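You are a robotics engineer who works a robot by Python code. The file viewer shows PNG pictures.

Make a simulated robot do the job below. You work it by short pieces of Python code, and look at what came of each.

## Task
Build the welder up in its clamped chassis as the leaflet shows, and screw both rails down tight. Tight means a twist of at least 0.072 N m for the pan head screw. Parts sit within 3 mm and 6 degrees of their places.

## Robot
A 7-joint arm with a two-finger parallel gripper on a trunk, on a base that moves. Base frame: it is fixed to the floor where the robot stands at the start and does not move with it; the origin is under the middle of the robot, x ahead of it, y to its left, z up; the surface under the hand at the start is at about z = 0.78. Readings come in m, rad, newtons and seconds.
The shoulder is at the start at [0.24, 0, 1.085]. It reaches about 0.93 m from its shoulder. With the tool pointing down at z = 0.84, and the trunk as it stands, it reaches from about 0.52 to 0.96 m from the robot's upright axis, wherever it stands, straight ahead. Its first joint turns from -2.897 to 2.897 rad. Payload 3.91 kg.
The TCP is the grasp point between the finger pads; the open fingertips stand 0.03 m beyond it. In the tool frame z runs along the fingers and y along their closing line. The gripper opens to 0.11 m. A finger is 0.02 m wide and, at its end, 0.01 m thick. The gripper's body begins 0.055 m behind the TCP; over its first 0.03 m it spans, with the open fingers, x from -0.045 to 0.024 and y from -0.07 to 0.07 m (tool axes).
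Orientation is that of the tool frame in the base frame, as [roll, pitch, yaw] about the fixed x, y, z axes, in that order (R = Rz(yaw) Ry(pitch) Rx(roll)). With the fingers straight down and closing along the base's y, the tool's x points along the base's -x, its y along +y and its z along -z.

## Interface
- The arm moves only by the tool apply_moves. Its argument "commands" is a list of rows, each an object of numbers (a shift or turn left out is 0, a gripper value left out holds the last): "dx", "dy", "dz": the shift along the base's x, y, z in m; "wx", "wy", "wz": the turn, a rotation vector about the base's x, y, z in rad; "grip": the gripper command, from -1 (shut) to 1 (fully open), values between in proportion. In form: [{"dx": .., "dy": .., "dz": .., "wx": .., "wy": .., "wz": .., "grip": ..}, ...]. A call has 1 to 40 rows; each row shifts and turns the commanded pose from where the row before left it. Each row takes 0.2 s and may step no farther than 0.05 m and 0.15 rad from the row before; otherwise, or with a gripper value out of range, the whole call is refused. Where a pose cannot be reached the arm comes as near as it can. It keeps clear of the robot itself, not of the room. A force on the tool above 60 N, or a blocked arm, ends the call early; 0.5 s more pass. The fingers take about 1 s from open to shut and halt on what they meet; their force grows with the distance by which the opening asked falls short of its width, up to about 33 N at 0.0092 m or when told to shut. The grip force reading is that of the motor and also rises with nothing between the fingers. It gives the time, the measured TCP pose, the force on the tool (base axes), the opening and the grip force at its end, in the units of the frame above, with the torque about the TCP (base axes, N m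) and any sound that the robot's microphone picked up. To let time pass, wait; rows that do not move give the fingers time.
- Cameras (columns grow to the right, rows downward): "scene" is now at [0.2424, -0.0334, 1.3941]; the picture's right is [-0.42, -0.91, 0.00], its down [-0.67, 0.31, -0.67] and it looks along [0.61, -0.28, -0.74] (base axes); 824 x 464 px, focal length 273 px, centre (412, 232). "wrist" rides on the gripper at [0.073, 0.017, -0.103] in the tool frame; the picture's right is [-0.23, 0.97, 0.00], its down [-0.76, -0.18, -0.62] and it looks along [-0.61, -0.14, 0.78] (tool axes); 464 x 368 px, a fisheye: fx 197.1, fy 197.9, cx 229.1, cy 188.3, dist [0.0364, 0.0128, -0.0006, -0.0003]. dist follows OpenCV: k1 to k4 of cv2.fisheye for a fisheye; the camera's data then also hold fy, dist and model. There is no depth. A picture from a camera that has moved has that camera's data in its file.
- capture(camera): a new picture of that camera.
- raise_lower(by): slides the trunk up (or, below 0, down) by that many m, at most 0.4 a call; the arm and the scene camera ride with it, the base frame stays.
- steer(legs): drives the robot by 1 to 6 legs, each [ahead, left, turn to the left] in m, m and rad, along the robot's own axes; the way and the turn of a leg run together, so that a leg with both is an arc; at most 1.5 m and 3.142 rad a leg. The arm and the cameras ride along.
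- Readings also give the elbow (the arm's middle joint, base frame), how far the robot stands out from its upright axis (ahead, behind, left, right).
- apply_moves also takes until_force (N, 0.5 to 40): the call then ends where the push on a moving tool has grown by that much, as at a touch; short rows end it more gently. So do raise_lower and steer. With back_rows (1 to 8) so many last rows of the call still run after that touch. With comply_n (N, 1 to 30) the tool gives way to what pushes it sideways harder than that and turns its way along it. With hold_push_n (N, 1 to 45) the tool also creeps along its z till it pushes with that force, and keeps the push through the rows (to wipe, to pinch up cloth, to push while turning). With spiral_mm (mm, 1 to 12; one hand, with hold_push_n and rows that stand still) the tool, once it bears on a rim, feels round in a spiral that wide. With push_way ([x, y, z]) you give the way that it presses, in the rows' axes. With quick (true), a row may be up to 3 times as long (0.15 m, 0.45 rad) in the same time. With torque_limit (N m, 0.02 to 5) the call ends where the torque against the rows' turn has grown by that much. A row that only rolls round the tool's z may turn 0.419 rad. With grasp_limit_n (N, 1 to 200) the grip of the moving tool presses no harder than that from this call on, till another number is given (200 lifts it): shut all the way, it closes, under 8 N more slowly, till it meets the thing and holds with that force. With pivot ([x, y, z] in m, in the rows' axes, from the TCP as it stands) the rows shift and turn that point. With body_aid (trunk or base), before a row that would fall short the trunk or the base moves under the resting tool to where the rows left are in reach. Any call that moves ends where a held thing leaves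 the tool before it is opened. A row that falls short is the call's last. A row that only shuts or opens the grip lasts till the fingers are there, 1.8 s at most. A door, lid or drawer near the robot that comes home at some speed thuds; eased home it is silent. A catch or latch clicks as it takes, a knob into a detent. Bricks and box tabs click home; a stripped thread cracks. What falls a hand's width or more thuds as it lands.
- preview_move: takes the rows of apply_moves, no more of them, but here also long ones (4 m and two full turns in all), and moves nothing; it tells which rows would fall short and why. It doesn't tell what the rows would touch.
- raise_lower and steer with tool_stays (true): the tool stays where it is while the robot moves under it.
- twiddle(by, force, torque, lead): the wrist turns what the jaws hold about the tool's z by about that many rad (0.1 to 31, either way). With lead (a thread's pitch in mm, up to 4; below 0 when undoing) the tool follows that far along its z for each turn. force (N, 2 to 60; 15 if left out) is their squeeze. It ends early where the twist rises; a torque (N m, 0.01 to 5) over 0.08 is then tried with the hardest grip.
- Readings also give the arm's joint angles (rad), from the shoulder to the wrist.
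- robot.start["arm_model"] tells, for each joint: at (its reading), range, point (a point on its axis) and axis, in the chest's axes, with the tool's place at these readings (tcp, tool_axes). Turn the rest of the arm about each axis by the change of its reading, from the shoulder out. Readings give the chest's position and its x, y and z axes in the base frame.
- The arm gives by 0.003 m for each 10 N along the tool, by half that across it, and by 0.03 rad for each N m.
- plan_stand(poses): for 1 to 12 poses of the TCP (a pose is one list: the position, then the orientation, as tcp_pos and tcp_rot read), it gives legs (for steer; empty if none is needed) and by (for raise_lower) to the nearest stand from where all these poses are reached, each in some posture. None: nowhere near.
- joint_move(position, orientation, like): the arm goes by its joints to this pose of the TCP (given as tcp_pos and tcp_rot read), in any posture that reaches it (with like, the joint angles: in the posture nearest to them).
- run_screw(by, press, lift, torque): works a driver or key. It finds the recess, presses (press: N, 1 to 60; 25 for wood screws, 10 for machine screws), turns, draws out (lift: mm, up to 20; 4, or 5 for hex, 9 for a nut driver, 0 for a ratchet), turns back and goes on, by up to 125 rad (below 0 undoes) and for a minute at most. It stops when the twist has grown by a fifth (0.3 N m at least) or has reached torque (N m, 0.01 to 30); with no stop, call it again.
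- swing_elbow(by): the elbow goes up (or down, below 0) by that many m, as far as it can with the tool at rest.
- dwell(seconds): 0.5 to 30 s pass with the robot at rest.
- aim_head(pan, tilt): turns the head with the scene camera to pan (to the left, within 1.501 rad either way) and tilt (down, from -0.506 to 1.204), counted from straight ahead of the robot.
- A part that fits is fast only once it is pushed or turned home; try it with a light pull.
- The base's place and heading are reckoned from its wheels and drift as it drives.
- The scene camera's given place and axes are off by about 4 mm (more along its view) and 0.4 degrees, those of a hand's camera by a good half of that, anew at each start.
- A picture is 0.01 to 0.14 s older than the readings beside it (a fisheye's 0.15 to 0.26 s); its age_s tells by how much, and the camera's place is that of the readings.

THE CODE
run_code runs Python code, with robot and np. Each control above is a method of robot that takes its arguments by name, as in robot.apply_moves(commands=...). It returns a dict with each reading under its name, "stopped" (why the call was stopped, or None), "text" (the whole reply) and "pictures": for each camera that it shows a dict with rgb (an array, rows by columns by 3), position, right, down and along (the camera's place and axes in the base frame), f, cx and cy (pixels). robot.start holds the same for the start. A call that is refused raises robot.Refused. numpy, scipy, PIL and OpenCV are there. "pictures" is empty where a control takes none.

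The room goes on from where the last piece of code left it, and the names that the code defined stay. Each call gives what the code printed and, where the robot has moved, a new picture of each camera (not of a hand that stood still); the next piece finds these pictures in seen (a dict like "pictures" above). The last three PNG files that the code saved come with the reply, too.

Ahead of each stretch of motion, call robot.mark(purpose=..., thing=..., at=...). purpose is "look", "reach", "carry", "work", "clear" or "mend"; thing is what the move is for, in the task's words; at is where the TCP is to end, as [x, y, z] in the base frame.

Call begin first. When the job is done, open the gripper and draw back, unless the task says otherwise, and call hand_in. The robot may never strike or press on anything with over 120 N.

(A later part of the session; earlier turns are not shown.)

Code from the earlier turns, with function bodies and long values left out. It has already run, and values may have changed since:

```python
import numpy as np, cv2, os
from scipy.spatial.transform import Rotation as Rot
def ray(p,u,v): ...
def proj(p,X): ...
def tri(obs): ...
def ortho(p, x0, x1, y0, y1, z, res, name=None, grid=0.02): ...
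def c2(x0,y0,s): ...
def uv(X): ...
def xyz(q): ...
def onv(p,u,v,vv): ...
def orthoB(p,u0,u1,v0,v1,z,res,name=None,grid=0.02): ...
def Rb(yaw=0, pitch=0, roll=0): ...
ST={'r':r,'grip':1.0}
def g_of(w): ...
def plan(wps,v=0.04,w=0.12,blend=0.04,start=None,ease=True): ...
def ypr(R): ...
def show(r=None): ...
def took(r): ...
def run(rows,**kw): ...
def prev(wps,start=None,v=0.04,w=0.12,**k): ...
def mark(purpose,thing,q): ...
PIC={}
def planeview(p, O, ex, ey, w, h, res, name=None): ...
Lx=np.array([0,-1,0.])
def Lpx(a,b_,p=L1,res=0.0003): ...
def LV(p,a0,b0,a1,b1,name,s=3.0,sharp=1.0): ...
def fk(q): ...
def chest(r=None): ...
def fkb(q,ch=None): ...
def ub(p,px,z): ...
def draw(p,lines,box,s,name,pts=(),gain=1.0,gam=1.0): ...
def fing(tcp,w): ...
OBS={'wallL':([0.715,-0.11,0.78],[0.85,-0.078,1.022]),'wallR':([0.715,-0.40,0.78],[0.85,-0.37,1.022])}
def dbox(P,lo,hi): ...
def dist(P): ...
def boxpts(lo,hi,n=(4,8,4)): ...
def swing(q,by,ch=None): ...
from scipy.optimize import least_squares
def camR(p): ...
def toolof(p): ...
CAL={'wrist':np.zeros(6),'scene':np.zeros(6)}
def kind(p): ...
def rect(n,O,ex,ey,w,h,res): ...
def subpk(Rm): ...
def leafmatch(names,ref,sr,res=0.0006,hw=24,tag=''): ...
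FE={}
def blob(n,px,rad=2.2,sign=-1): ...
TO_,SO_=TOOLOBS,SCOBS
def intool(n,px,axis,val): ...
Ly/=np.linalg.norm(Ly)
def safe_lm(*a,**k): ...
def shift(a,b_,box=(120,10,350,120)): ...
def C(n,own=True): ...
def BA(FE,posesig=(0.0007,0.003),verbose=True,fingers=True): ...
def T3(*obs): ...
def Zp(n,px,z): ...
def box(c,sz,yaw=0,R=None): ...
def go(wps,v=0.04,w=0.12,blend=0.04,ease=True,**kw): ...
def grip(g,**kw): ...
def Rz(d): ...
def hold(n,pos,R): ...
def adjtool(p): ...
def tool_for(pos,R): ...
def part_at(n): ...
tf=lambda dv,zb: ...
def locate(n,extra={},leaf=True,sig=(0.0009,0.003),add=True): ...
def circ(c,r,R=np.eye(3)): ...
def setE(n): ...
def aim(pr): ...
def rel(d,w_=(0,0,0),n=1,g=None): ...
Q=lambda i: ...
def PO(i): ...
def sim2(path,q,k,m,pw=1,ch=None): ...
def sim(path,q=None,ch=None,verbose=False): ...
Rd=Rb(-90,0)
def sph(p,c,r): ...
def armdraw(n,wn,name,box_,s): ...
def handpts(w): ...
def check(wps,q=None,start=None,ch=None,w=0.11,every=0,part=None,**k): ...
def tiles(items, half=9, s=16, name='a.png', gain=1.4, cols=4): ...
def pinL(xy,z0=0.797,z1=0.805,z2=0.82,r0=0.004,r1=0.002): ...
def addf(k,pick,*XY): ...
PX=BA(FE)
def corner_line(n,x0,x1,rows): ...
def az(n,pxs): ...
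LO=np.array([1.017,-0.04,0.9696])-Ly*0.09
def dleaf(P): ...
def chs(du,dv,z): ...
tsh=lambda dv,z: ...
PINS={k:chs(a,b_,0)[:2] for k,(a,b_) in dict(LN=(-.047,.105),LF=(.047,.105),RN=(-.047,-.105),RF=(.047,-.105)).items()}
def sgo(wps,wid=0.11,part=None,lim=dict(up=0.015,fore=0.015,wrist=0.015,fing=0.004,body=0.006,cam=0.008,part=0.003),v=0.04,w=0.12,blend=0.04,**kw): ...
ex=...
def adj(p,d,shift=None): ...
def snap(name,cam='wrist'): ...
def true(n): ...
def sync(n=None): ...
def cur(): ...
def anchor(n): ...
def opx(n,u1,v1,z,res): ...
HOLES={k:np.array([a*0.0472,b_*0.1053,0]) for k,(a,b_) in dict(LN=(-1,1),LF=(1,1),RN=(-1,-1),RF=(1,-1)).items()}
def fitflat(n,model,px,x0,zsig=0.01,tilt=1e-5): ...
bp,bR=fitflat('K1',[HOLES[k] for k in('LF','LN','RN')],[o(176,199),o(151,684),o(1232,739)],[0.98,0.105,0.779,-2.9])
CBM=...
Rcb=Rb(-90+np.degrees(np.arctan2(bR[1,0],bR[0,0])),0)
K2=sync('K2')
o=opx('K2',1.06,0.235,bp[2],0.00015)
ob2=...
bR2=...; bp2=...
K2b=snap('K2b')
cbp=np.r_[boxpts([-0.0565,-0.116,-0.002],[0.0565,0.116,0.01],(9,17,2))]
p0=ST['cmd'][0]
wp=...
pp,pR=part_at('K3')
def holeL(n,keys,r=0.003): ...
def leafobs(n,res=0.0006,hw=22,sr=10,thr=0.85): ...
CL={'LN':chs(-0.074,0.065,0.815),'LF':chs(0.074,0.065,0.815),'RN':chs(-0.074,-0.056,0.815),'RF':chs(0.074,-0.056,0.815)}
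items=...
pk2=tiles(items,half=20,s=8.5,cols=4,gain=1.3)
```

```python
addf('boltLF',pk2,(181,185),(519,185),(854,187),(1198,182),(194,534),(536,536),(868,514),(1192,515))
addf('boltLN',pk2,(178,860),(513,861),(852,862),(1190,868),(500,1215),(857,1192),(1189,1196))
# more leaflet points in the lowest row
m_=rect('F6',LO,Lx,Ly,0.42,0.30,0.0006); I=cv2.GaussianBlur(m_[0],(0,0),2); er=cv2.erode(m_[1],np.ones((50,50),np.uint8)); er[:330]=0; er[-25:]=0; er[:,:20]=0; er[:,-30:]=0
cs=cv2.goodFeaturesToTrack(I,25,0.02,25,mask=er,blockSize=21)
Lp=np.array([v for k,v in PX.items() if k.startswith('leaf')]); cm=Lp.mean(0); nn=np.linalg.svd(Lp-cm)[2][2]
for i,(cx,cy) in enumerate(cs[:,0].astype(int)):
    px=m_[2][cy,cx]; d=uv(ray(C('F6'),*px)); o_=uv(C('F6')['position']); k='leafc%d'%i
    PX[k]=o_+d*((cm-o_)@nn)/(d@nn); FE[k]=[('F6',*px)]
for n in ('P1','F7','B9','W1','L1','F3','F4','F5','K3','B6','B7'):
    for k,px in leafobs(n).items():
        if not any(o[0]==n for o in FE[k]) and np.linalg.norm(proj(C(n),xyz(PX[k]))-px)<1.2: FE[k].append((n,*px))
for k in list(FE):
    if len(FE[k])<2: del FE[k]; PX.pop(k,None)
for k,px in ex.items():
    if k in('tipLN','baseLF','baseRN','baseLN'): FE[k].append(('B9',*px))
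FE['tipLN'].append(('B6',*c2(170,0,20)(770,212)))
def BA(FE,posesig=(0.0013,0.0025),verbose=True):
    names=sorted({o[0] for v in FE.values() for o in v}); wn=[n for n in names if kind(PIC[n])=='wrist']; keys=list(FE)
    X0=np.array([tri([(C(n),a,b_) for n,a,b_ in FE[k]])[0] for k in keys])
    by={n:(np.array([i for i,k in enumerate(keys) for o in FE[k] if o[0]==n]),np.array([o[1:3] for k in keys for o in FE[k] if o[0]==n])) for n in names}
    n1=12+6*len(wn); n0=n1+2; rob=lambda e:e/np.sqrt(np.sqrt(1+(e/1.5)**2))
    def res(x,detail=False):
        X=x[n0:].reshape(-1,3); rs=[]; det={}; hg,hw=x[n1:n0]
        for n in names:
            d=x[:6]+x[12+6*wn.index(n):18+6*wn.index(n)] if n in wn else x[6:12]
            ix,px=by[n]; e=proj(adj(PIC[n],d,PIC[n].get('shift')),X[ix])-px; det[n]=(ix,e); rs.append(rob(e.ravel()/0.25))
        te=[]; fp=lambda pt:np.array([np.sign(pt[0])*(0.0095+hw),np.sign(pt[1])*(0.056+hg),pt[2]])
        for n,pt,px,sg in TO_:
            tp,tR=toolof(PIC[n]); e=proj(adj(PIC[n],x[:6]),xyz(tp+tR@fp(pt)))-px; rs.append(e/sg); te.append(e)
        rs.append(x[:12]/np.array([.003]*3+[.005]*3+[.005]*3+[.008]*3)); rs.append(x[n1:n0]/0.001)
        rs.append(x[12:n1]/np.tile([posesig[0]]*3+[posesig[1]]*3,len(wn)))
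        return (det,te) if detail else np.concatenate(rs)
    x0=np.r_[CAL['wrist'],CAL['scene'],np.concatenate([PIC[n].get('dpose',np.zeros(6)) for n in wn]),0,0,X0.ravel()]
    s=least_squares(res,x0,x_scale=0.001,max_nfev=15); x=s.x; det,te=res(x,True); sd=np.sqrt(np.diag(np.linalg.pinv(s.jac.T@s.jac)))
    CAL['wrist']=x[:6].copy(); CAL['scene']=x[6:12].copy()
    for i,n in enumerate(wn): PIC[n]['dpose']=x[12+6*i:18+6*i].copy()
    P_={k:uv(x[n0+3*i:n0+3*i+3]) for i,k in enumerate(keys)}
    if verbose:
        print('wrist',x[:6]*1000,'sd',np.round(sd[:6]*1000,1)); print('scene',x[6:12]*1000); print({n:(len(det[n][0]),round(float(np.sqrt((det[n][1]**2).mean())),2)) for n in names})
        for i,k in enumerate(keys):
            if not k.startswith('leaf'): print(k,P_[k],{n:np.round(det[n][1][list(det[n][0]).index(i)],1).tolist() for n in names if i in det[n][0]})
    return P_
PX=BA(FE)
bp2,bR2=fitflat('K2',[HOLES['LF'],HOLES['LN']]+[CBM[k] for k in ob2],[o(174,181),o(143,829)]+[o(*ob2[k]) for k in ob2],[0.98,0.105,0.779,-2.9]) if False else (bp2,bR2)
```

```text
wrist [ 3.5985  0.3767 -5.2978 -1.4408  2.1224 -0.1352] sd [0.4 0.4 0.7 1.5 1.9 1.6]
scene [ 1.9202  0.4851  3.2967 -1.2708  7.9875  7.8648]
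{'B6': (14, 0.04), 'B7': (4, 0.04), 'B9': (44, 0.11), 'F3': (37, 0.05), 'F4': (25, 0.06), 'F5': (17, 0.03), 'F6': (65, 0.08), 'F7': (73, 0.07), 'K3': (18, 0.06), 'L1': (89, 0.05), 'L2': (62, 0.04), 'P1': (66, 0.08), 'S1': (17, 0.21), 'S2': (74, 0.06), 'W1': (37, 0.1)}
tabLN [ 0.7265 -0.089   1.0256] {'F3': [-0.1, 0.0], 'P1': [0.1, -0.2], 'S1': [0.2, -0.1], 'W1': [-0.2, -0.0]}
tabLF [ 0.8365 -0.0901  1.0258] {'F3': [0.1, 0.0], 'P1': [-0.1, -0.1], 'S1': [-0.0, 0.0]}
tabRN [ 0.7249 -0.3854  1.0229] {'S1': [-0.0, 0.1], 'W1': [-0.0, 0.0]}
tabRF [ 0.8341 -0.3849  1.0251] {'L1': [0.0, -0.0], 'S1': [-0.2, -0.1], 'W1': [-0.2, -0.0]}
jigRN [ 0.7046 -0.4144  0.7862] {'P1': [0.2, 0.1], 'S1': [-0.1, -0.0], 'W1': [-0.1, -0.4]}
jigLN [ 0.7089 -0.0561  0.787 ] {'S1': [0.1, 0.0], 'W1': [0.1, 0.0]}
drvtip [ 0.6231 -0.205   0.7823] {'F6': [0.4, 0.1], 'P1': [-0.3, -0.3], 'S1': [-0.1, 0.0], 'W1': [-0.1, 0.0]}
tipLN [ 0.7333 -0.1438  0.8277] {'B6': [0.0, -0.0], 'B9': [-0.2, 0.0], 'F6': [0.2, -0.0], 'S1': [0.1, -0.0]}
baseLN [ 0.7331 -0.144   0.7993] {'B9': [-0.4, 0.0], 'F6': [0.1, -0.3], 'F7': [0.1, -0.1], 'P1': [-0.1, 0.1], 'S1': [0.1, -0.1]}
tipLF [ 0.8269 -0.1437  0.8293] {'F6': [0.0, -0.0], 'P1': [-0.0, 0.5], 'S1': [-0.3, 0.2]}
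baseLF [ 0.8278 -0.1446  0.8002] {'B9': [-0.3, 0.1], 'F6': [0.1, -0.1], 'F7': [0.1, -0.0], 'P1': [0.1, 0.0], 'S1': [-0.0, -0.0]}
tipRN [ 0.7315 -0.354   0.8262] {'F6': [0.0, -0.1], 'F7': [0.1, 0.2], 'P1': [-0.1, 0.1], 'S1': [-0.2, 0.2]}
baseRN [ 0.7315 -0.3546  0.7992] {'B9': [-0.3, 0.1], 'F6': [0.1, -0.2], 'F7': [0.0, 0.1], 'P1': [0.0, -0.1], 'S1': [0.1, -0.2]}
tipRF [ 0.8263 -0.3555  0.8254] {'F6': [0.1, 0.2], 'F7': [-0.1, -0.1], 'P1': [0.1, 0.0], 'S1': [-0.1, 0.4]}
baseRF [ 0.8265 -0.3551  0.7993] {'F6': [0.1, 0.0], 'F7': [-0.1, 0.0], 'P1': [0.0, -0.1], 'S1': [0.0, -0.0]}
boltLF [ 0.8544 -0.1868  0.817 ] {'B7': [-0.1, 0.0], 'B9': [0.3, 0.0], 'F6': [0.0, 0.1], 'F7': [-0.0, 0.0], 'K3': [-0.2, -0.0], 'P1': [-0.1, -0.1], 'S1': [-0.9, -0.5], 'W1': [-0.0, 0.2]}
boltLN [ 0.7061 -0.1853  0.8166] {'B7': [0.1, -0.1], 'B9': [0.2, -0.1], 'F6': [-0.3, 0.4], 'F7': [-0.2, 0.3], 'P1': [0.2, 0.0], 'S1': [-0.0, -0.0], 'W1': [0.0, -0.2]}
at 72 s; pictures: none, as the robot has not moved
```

```python
def track(na,nb,pxs,hw=4,sr=4):
    up=4; gA,gB=[cv2.resize(cv2.cvtColor(PIC[n]['rgb'],cv2.COLOR_RGB2GRAY).astype(np.float32),None,fx=up,fy=up,interpolation=cv2.INTER_CUBIC) for n in (na,nb)]; out=[]
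    for px in pxs:
        x,y=[int(round((t+0.5)*up-0.5)) for t in px]; h=hw*up; s=sr*up
        try: pk=subpk(cv2.matchTemplate(gB[y-h-s:y+h+s+1,x-h-s:x+h+s+1],gA[y-h:y+h+1,x-h:x+h+1],cv2.TM_CCOEFF_NORMED))
        except Exception: pk=None
        out.append(None if pk is None or pk[2]<0.8 else np.array(px)+(np.array(pk[:2])-s)/up)
    return out
def sag(na,nb,model,pivot=(0,0,0.017)):
    # held pose as seen in na -> held pose in nb, by tracking model points
    pp,pR=part_at(na); P=pp+np.array(model)@pR.T; pa_=proj(C(na),xyz(P)); pb_=track(na,nb,pa_); ok=[i for i,x in enumerate(pb_) if x is not None]
    tp,tR=true(na); pv=tp+tR@np.array(pivot); tg=np.array([pb_[i] for i in ok])
    fn=lambda x:np.r_[((proj(C(na),xyz(pv+tR@x[:3]+(P[ok]-pv)@Rot.from_rotvec(tR@x[3:]).as_matrix().T))-tg)/0.1).ravel(),x[:3]/0.0003,x[3:]/0.03]
    s=least_squares(fn,np.zeros(6),x_scale=1e-3,loss='soft_l1'); print('slip in tool axes mm',np.round(s.x[:3]*1000,2),'deg',np.round(np.degrees(s.x[3:]),2),'n',len(ok),'rms %.2f'%(0.1*np.sqrt((s.fun[:-6]**2).mean())))
    dR=Rot.from_rotvec(s.x[3:]).as_matrix(); hp,hR=ST['held']; pv=np.array(pivot); return (pv+s.x[:3]+dR@(hp-pv),dR@hR)
CAL_=dict(CAL)
pxK2=[proj(adj(PIC['K2'],np.array([3.9749,0.6844,-5.9543,-0.2343,0.6991,0.3807])/1000,PIC['K2']['shift']),xyz([1.06-Y*0.00015,0.235-X*0.00015,bp[2]])) for X,Y in [(174,181),(143,829)]+[ob2[k] for k in ob2]]
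bp2,bR2=fitflat('K2',[HOLES['LF'],HOLES['LN']]+[CBM[k] for k in ob2],pxK2,[0.98,0.105,0.779,-2.9]); hold('K2',bp2,bR2)
extra=[bR2.T@(Zp('K2',px,bp2[2]+dz)-bp2) for px,dz in [((258,117),.008),((266,129),.008),((275,134),.008),((281,160),.008),((262,86),.002),((170,128),.01)]]
ST['held']=sag('K2','K3',[CBM[k] for k in ob2 if k[0]=='d']+extra)
pp,pR=part_at('K3'); print(pp,Rot.from_matrix(pR).as_euler('xyz',degrees=True))
for k in PINS: print(k,pp+pR@HOLES[k],(PX['tip'+k]+PX['base'+k])/2)
Pm=np.array([(PX['tip'+k]+PX['base'+k])/2 for k in PINS]); print(Pm.mean(0))
```

```text
K2 pose [0.9795 0.1055 0.778 ] yaw -2.81 tilt [ 0. -0.] res [-0.1   0.    0.35 -0.51 -0.47  0.26 -0.13  0.38  0.37 -0.08 -0.12  0.1  -0.28  0.25  0.21 -0.09  0.04 -0.05  0.05  0.1  -0.2  -0.17 -0.07  0.11 -0.12 -0.18
  0.46 -0.12]
slip in tool axes mm [ 0.08 -0.   -0.07] deg [ 0.03 -0.08  0.01] n 13 rms 0.06
[ 0.78   -0.2505  0.8417] [-0.0033  0.118  -0.4565]
LN [ 0.7336 -0.1448  0.8418] [ 0.7332 -0.1439  0.8135]
LF [ 0.828  -0.1456  0.8416] [ 0.8274 -0.1441  0.8148]
RN [ 0.732  -0.3554  0.8419] [ 0.7315 -0.3543  0.8127]
RF [ 0.8264 -0.3562  0.8417] [ 0.8264 -0.3553  0.8124]
[ 0.7796 -0.2494  0.8133]
at 72 s; pictures: none, as the robot has not moved
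```

```python
CC=np.array([0.7796,-0.2494]); CY=-0.45; Rc=Rz(CY)
PINS={k:chs(*HOLES[k][:2],0)[:2] for k in HOLES}
anchor('K3')
mark("carry","capacitor board",tsh(0,0.8135)[0])
go([tsh(0,0.836),tsh(0,0.808)],v=0.004,blend=0.001,ease=False,until_force=5)
K4=sync('K4')
def lm(n,keys,rad=None):
    out={}
    for k in keys:
        px=proj(C(n),xyz(PX[k])); d=np.linalg.norm(xyz(PX[k])-C(n)['position']); r_=max(3,0.0075/d*197)
        out[k]=blob(n,px,r_,1)[1:]
    return out
locate('K4',lm('K4',['boltLF']),add=False); pp,pR=part_at('K4'); print(pp,Rot.from_matrix(pR).as_euler('xyz',degrees=True))
sag('K3','K4',[CBM[k] for k in ob2 if k[0]=='d']+extra)
pk_=tiles([('K4',pp+pR@HOLES[k],holeL('K4',[k])+[([[*PINS[k],0.812],[*PINS[k],0.828]],(0,255,255))]) for k in ('LN','LF')],half=16,s=20,cols=2,gain=1.8)
```

```text
t 74.7 tcp [ 0.78   -0.2314  0.8614] ypr [-90.74  -0.     0.26] F [-0.5 -0.1 -3.2] T [0.04 0.   0.02] w 0.0318 ff 25.9 stop stopped in row 9: the force on the tool changed by as much as was asked; the commanded pose now lies on the row's line, as far along as the tool got
   q [1.246, 1.511, -1.817, 2.176, -1.765, 1.403, -0.59] elbow [ 0.5509 -0.5015  1.1348] trunk [-0.679, 0.003]
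   >> joints allow a turn about the tool's z of: [3.84, -2.443]
   >> stops so far: 1
   >> stopped in row 9: the force on the tool changed by as much as was asked; the commanded pose now lies on the row's line, as far along as the tool got
K4 leaf 16 rms 0.10 {'boltLF': [-0.33, -0.08]}
   tool [ 0.7806 -0.2303  0.862 ] [-90.86   0.09   0.29] corr mm [-1.  -0.2 -1.2] deg [ 0.05 -0.13 -0.12] 
[ 0.7803 -0.2486  0.8139] [-0.2506 -0.0871 -0.5992]
slip in tool axes mm [-0.19 -0.03  0.24] deg [-0.09  0.19  0.1 ] n 16 rms 0.06
at 75 s; pictures: scene, wrist, a.png
```

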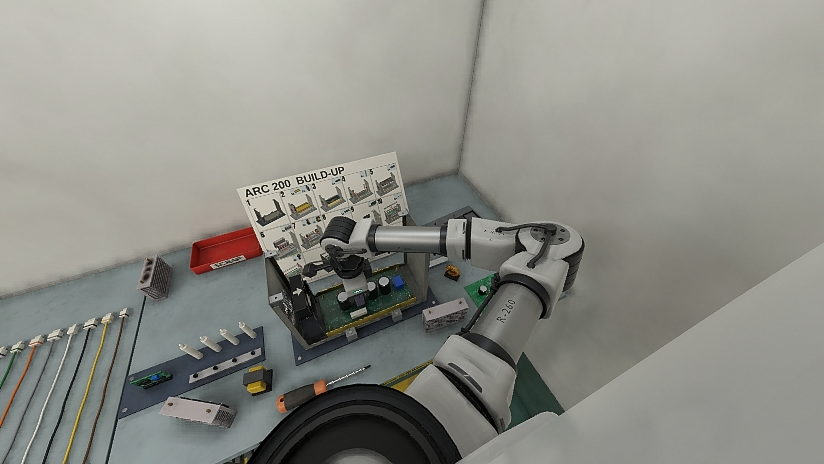

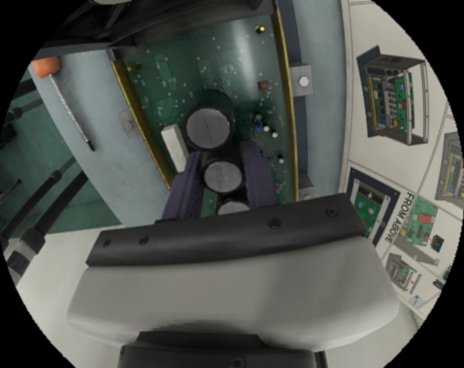

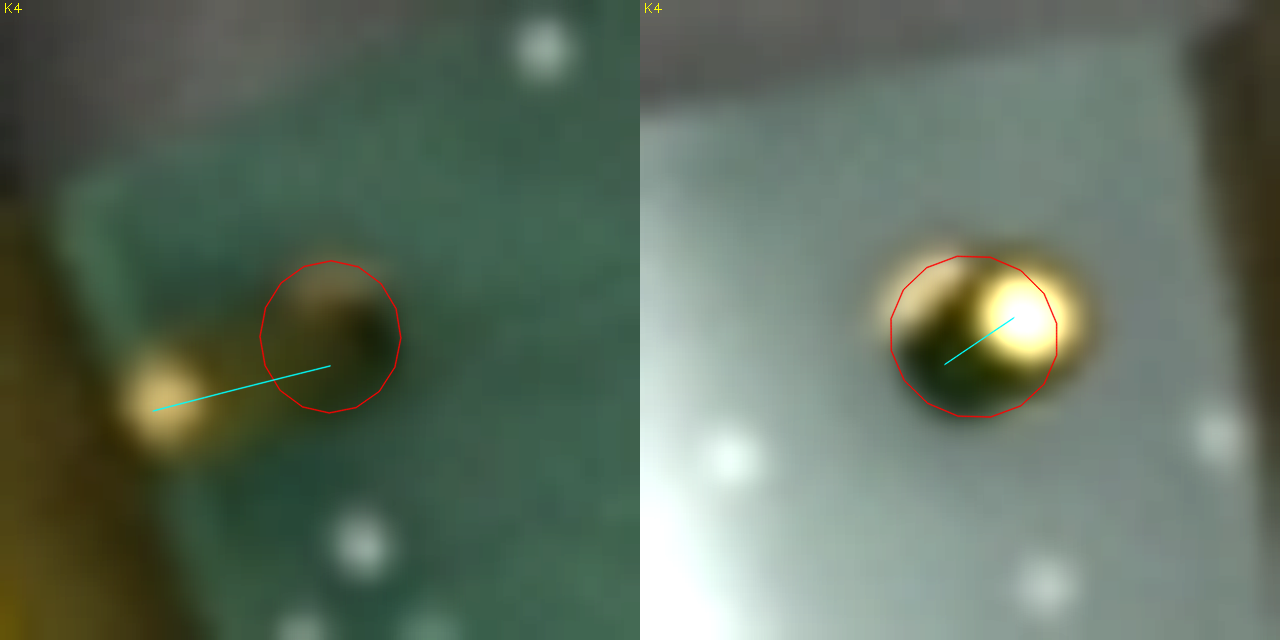

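```python
SO=[np.array([0.8125,v_,0.783]) for v_ in (0.041,0.081,0.121,0.161)]
def soL(b_,h=0.06,r=0.007,ht=0.072,R=np.eye(3)): return [circ(b_,r,R),(circ(b_+R@[0,0,h],r,R),(0,255,0)),([b_+R@[0,0,h],b_+R@[0,0,ht]],(0,255,255))]
Ls=sum([soL(b_) for b_ in SO],[])
draw(C('K2'),Ls,(10,150,130,280),9,'a.png',gain=1.3); draw(C('S1'),Ls,(150,295,255,355),13,'b.png'); draw(C('F5'),Ls,(200,0,260,60),16,'c.png');
```

```text
at 75 s; pictures: a.png, b.png, c.png
```

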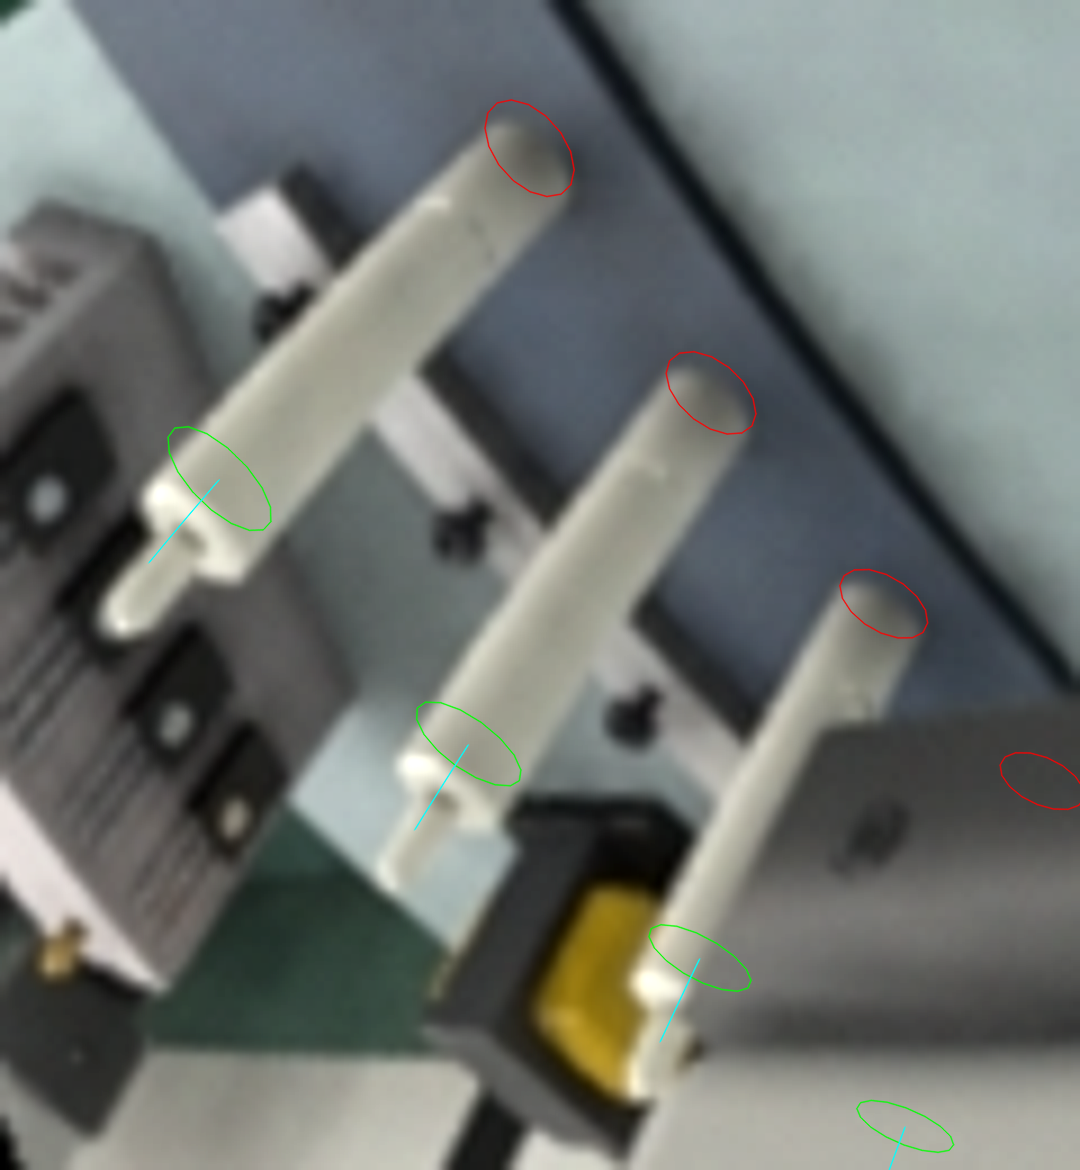

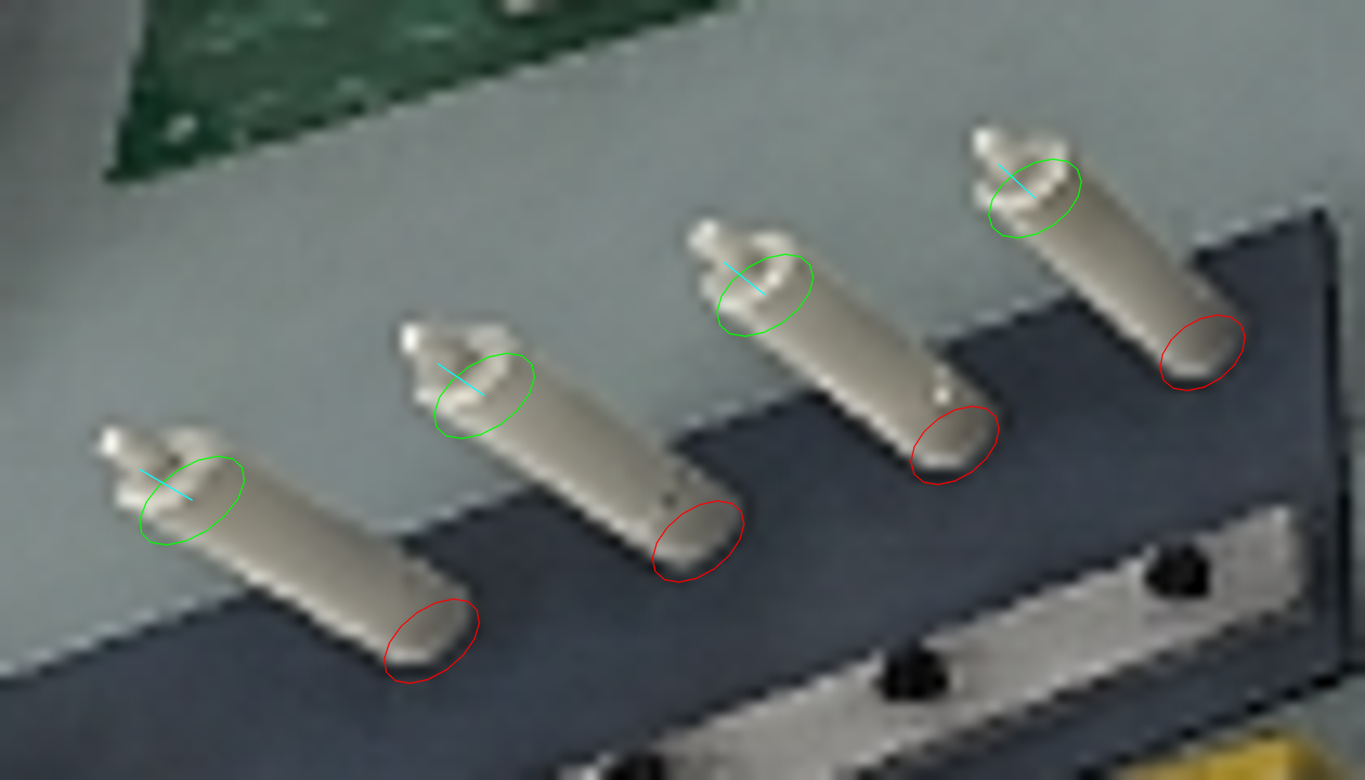

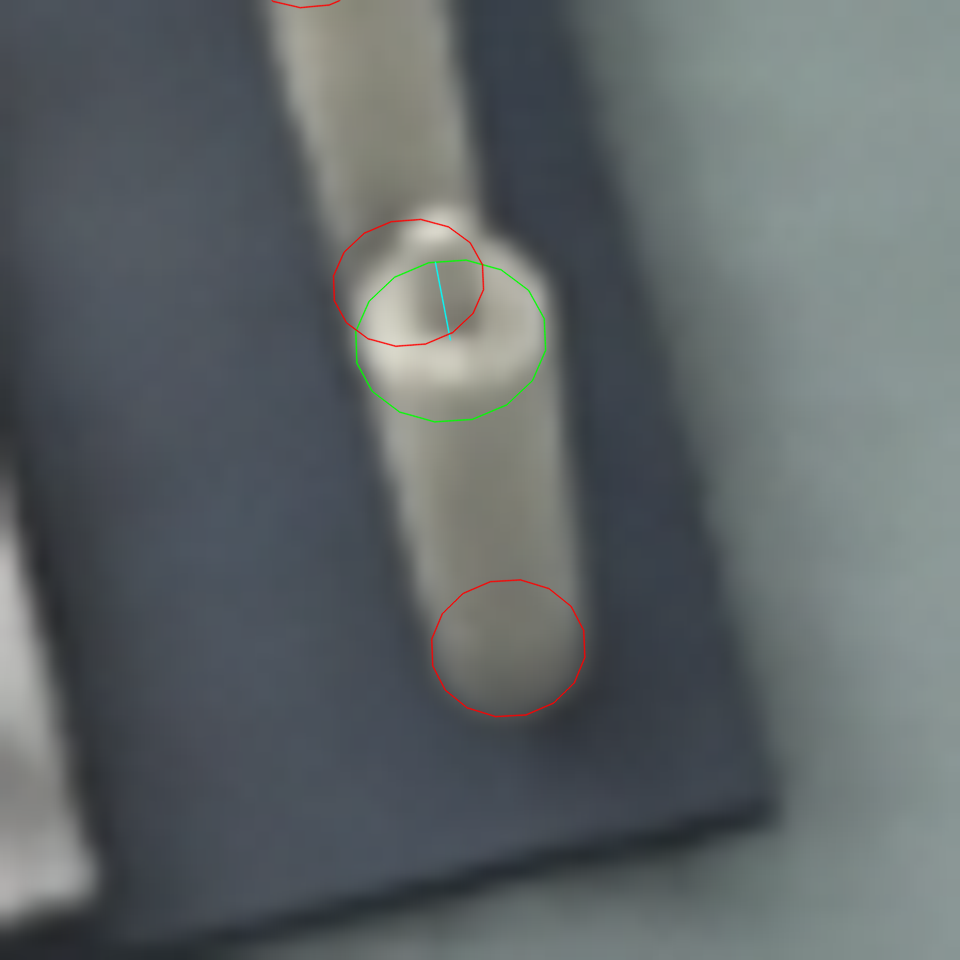

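```python
OBS['caps']=([0.763,-0.32,0.81],[0.796,-0.178,0.859]); OBS['relay']=([0.763,-0.352,0.81],[0.796,-0.325,0.838]); OBS['board']=([0.718,-0.367,0.78],[0.841,-0.132,0.824])
def so_tool(base,yaw,pitch,depth=0.012):
    R=Rb(yaw,pitch); return np.array(base)+[0,0,0.065-depth]-0.018*R[:,2],R
H=handpts(0.026); Hall=np.concatenate([H['body'],H['cam']])
q0=np.array(ST['r']['joint angles']); c0=cur()
for k in PINS:
    print(k); out=[]
    for yaw in (60,45,30,15,0,-15,-30,-45,-60,-75,-90,-120,-150):
        row=[]
        for pitch in (-35,-20,0,10,20,30,40):
            p,R=so_tool([*PINS[k],0.8136],yaw,pitch)
            d=min(dist(p+[0,0,dz]+Hall@R.T).min() for dz in (0,0.015,0.03)); df=dist(p+H['fing']@R.T).min()
            if d>0.008:
                o_=sim(plan([(p,R)],start=c0)[1],q0)[-1]; _,_,pts,_=fkb(o_[0]); wr=o_[2]; fa_=(wr-pts[4])/np.linalg.norm(wr-pts[4])
                dfo=min(dist(np.linspace(wr-0.32*fa_,wr,25)).min()-0.04,dist(wr[None])[0]-0.045)
                row.append('%3d:%2.0f/%2.0f/%3.0f q7%5.2f%s'%(pitch,d*1000,df*1000,dfo*1000,o_[0][6],'!' if o_[3]>0.002 else ' '))
        if row: print('  yaw',yaw,' | '.join(row))
```

```text
LN
  yaw 60  30:15/ 3/ 87 q7-2.87  |  40:28/ 2/ 70 q7-2.48 
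  yaw 45  30:13/ 0/ 94 q7-2.36  |  40:25/ 0/ 96 q7-2.21 
  yaw 30  30: 9/ 0/ 83 q7-1.96! |  40:22/ 0/ 97 q7-1.89!
  yaw 15  40: 8/ 0/ 86 q7-1.55!
  yaw -75 -35:19/ 0/  2 q7-1.09 
  yaw -90 -35:20/ 2/ 21 q7-0.83 
  yaw -120 -35:23/ 2/ 73 q7-0.19 
  yaw -150 -35:30/ 0/ 96 q7 0.50! | -20:11/ 0/ 62 q7 0.67 
LF
  yaw -75 -35:15/ 5/-21 q7-1.18 
  yaw -90 -35:21/ 3/-23 q7-0.91 
RN
  yaw -30  40:11/ 3/ 90 q7-1.18!
  yaw -45  40:21/ 4/ 95 q7-0.92 
  yaw -60  30:14/ 6/ 73 q7-0.89  |  40:29/ 6/ 82 q7-0.70 
  yaw -75  30:22/11/ 64 q7-0.68  |  40:37/10/ 68 q7-0.52 
  yaw -90  20:11/16/ 49 q7-0.62  |  30:28/16/ 55 q7-0.48  |  40:27/15/ 59 q7-0.35 
RF
  yaw 45 -35:10/ 3/ 39 q7-3.00!
  yaw 30 -35:13/ 2/ 25 q7-3.00!
  yaw 15 -35:10/ 1/ 25 q7-2.92 
  yaw -75  30: 9/10/ 50 q7-0.80  |  40:24/ 9/ 53 q7-0.67 
  yaw -90  20:10/16/ 49 q7-0.73  |  30:27/15/ 52 q7-0.62  |  40:39/15/ 57 q7-0.51 
  yaw -120  30:13/ 6/ 46 q7-0.27  |  40:26/ 5/ 53 q7-0.22
at 75 s; pictures: none, as the robot has not moved
```

```python
def so_tool(base,yaw,pitch,depth=0.013,back=0.008):
    R=Rb(yaw,pitch); return np.array(base)+[0,0,0.065-depth]-(0.03-back)*R[:,2],R
SO=[np.array([0.8135,v_,0.784]) for v_ in (0.0408,0.0808,0.1208,0.1608)]
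up=lambda pr,dz,du=0,dv=0:(pr[0]+[du,dv,dz],pr[1])
mark("clear","capacitor board",[0.78,-0.22,1.0])
grip(g_of(0.046)); p0=cur()[0]; ST['cmd']=None
caps=OBS.pop('caps'); rel_=OBS.pop('relay'); brd=OBS.pop('board')
g1=so_tool(SO[0],-90,30)
wp=[(p0+[0,0,0.05],Rd),([0.78,-0.22,0.99],Rd,g_of(0.03))]
sgo(wp,wid=0.046)
OBS.update(caps=caps,relay=rel_,board=brd)
K5=sync('K5'); locate('K5',lm('K5',['boltLF']),add=True); anchor('K5')
draw(C('K5'),sum([[([[*PINS[k],0.8136],[*PINS[k],0.828]],(0,255,255)),circ([*PINS[k],0.8136],0.003)] for k in PINS],[]),(140,20,310,215),6.5,'a.png',gain=1.4)
wp=[([0.79,-0.17,1.085],Rb(-90,5)),([0.81,0.02,1.085],Rb(-90,22)),up(g1,0.12),up(g1,0.045)]
q_,e_=check(wp+[g1],w=0.03)
tRF=so_tool([*PINS['RF'],0.8136],-90,30)
q_,e_=check([up(g1,0.08),([0.81,0.0,1.125],g1[1]),([0.82,-0.22,1.125],g1[1]),up(tRF,0.09,0,0.03),up(tRF,0.025),tRF],q_,e_,w=0.014,every=3)
```

```text
t 75.4 tcp [ 0.7798 -0.2317  0.8626] ypr [-90.74  -0.     0.26] F [-0.   0.2 -0.6] T [ 0.01 -0.02 -0.02] w 0.0456 ff 0.0 stop None
   q [1.246, 1.511, -1.815, 2.176, -1.763, 1.403, -0.592] elbow [ 0.5537 -0.5027  1.1354] trunk [-0.679, 0.003]
   >> mean force: [-0.05, -0.33, -1.43]
   >> joints allow a turn about the tool's z of: [3.84, -2.443]
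   >> stops so far: 1
rows 5 min {'up': 0.166, 'fore': 0.045, 'wrist': 0.102, 'fing': 0.085, 'body': 0.077, 'cam': 0.02} maxerr 0.0000 qend [ 1.24  1.66 -1.53  2.22 -1.47  1.55 -0.58] el [ 0.553 -0.502  1.199]
t 76.9 tcp [ 0.7786 -0.2201  0.991 ] ypr [-89.94  -0.34  -0.03] F [-0.6 -0.5  0.5] T [-0.02 -0.    0.01] w 0.0296 ff 0.0 stop None
   q [1.244, 1.66, -1.522, 2.215, -1.466, 1.553, -0.585] elbow [ 0.5531 -0.5022  1.1978] trunk [-0.679, 0.003]
   >> joints allow a turn about the tool's z of: [3.665, -2.269]
   >> stops so far: 1
   reading - aim mm [-1.4 -0.1  1. ] deg [0.34 0.03 0.06]
K5 leaf 40 rms 0.11 {'boltLF': [-0.27, -0.11]}
   tool [ 0.7802 -0.22    0.9922] [-90.08  -0.2   -0.05] corr mm [-3.1  0.4  0.6] deg [-0.06 -0.07 -0.21] ('true-aim mm', array([ 0.2, -0. ,  2.2]), array([ 0.2 ,  0.05, -0.08]))
rows 15 min {'up': 0.122, 'fore': 0.072, 'wrist': 0.174, 'fing': 0.027, 'body': 0.09, 'cam': 0.068} maxerr 0.0000 qend [ 0.07  1.7  -2.05  1.63 -1.49  1.62 -0.05] el [ 0.76  -0.165  1.195]
0 [0.8135 0.0518 0.871 ] [ 0.08  1.72 -2.03  1.64 -1.47  1.63 -0.05] el [ 0.76  -0.168  1.204] err 0.0000 {}
3 [0.8127 0.0394 0.9806] [ 0.16  1.91 -1.89  1.73 -1.32  1.74 -0.1 ] el [ 0.745 -0.194  1.273] err 0.0000 {}
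6 [0.8106 0.0076 1.0951] [ 0.3   2.07 -1.71  1.77 -1.19  1.87 -0.19] el [ 0.715 -0.234  1.333] err 0.0000 {}
9 [ 0.814  -0.0887  1.125 ] [ 0.6   2.09 -1.57  1.9  -1.23  1.91 -0.31] el [ 0.679 -0.319  1.345] err 0.0000 {}
12 [ 0.8194 -0.2056  1.1209] [ 0.92  2.05 -1.5   2.01 -1.35  1.89 -0.51] el [ 0.623 -0.405  1.334] err 0.0000 {}
15 [ 0.8236 -0.2768  1.0343] [ 1.05  1.93 -1.66  2.08 -1.57  1.77 -0.58] el [ 0.602 -0.449  1.289] err 0.0000 {}
18 [ 0.826  -0.3358  0.927 ] [ 1.11  1.79 -1.88  2.05 -1.82  1.62 -0.61] el [ 0.59  -0.476  1.233] err 0.0000 {'fing': 0.026, 'body': 0.032}
20 [ 0.826  -0.3441  0.8847] [ 1.1   1.73 -1.96  2.02 -1.91  1.58 -0.6 ] el [ 0.595 -0.478  1.209] err 0.0000 {'fing': 0.017, 'body': 0.029}
rows 21 min {'up': 0.132, 'fore': 0.059, 'wrist': 0.091, 'fing': 0.017, 'body': 0.029, 'cam': 0.053} maxerr 0.0000 qend [ 1.1   1.73 -1.96  2.02 -1.91  1.58 -0.6 ] el [ 0.595 -0.478  1.209]
at 77 s; pictures: scene, wrist, a.png
```

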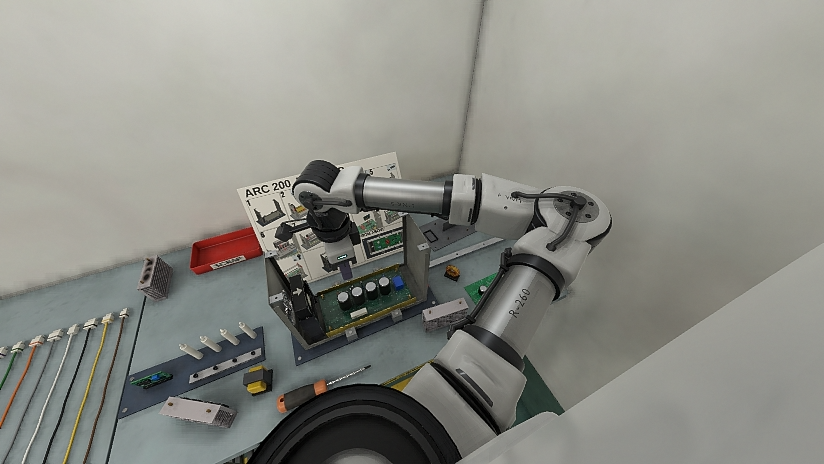

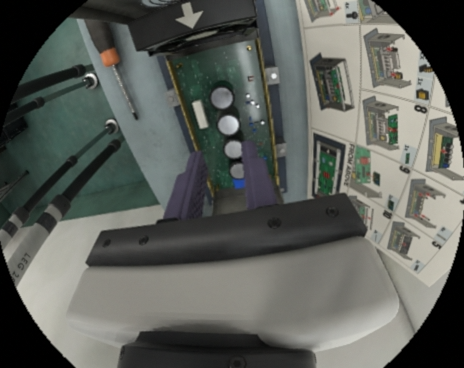

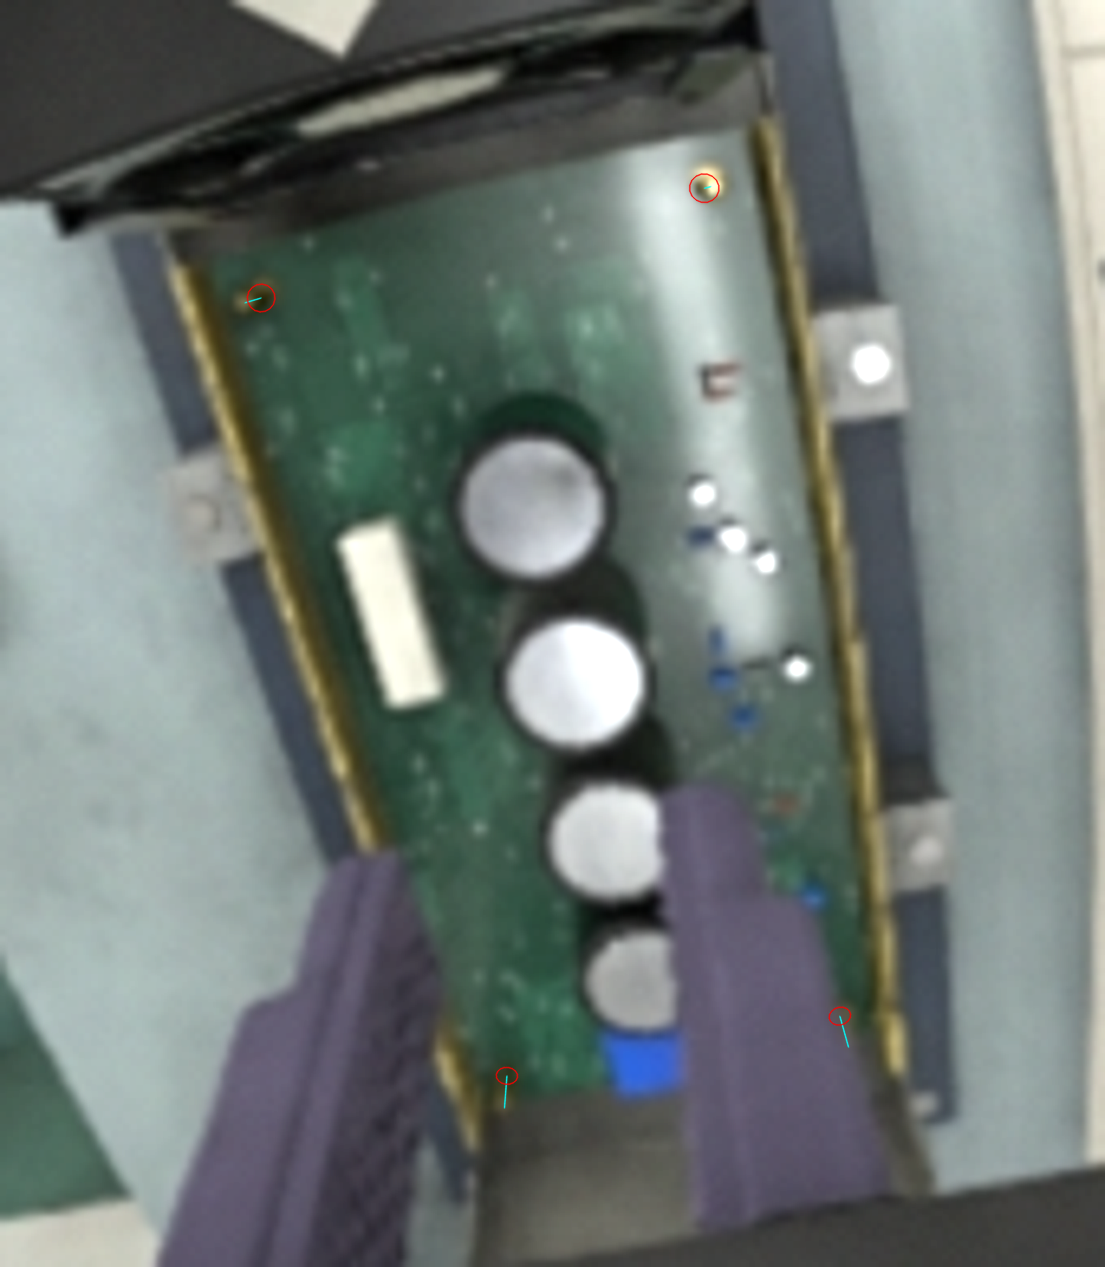

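```python
mark("reach","spacer",g1[0])
sgo(wp,wid=0.03)
D1=sync('D1')
Ls=sum([soL(b_,0.065,0.007,0.078) for b_ in SO],[])
draw(C('D1'),Ls,(150,0,310,200),6.5,'a.png');
```

```text
rows 14 min {'up': 0.15, 'fore': 0.103, 'wrist': 0.174, 'fing': 0.027, 'body': 0.09, 'cam': 0.068} maxerr 0.0000 qend [ 0.09  1.77 -1.99  1.67 -1.43  1.66 -0.06] el [ 0.757 -0.172  1.222]
t 80.2 tcp [0.8134 0.0522 0.8964] ypr [-89.77  29.79  -0.21] F [-0.5 -0.1  0. ] T [ 0.01 -0.04  0.02] w 0.0296 ff 0.0 stop None
   q [0.112, 1.719, -1.944, 1.66, -1.477, 1.707, -0.061] elbow [ 0.7566 -0.1789  1.2058] trunk [-0.679, 0.003]
   >> joints allow a turn about the tool's z of: [3.142, -2.793]
   >> stops so far: 1
   reading - aim mm [-0.1  0.4 -3.7] deg [0.21 0.18 0.13]
at 80 s; pictures: scene, wrist, a.png
```

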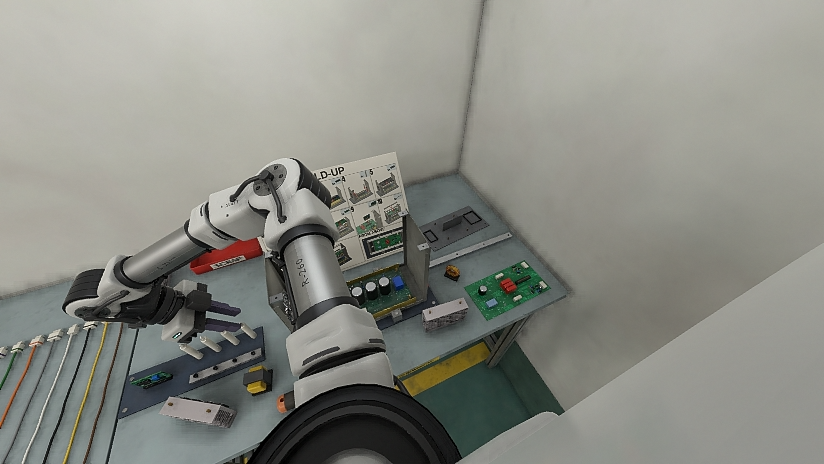

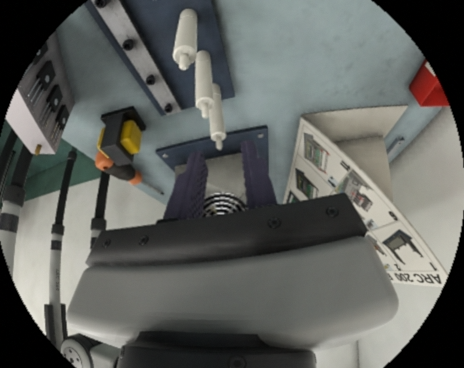

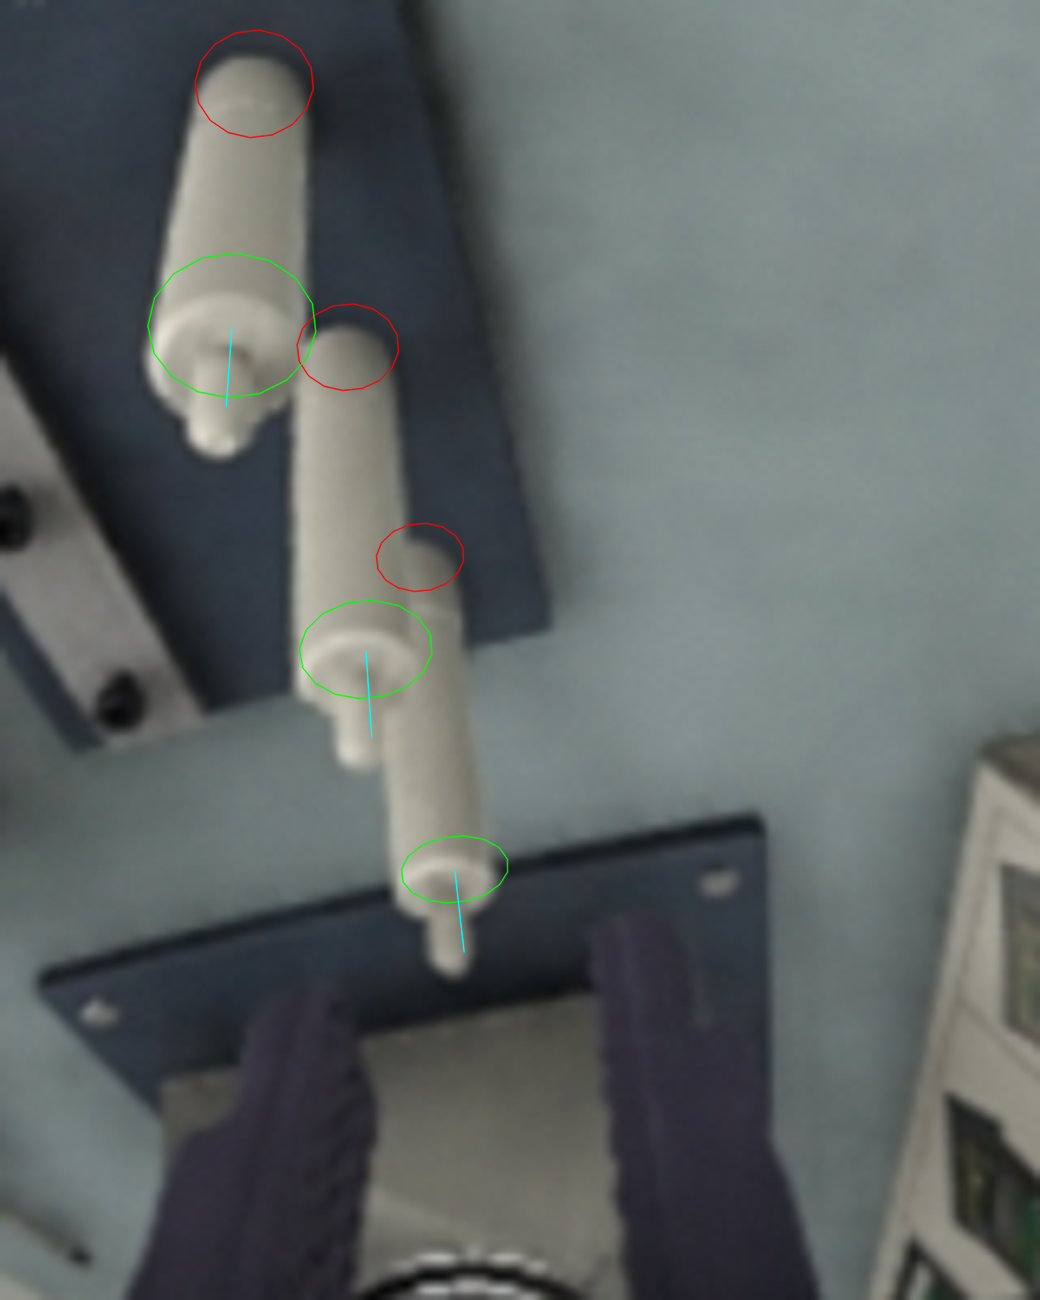

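```python
d1=c2(150,0,6.5)
locate('D1',{'jigLN':blob('D1',d1(98,1013),4,1)[1:],'drvtip':d1(88,1262)},sig=(0.0018,0.003),add=False)
Ls=sum([soL(b_,0.065,0.007,0.078) for b_ in SO],[])
draw(C('D1'),Ls,(150,0,310,200),5,'a.png')
draw(C('D1'),[],(330,70,464,220),8,'b.png',gain=1.3)
orthoB(C('D1'),0.85,1.22,-0.6,0.1,0.779,0.0006,'c.png',0.05);
```

```text
D1 leaf 4 rms 0.08 {'jigLN': [0.18, -0.1], 'drvtip': [-0.55, 0.04]}
   tool [0.8154 0.0542 0.8974] [-90.08  29.91   0.  ] corr mm [-0.3  0.7 -1.1] deg [-0.1  -0.04 -0.19] ('true-aim mm', array([ 1.9,  2.4, -2.7]), array([ 0.09, -0.  , -0.08]))
at 80 s; pictures: a.png, b.png, c.png
```

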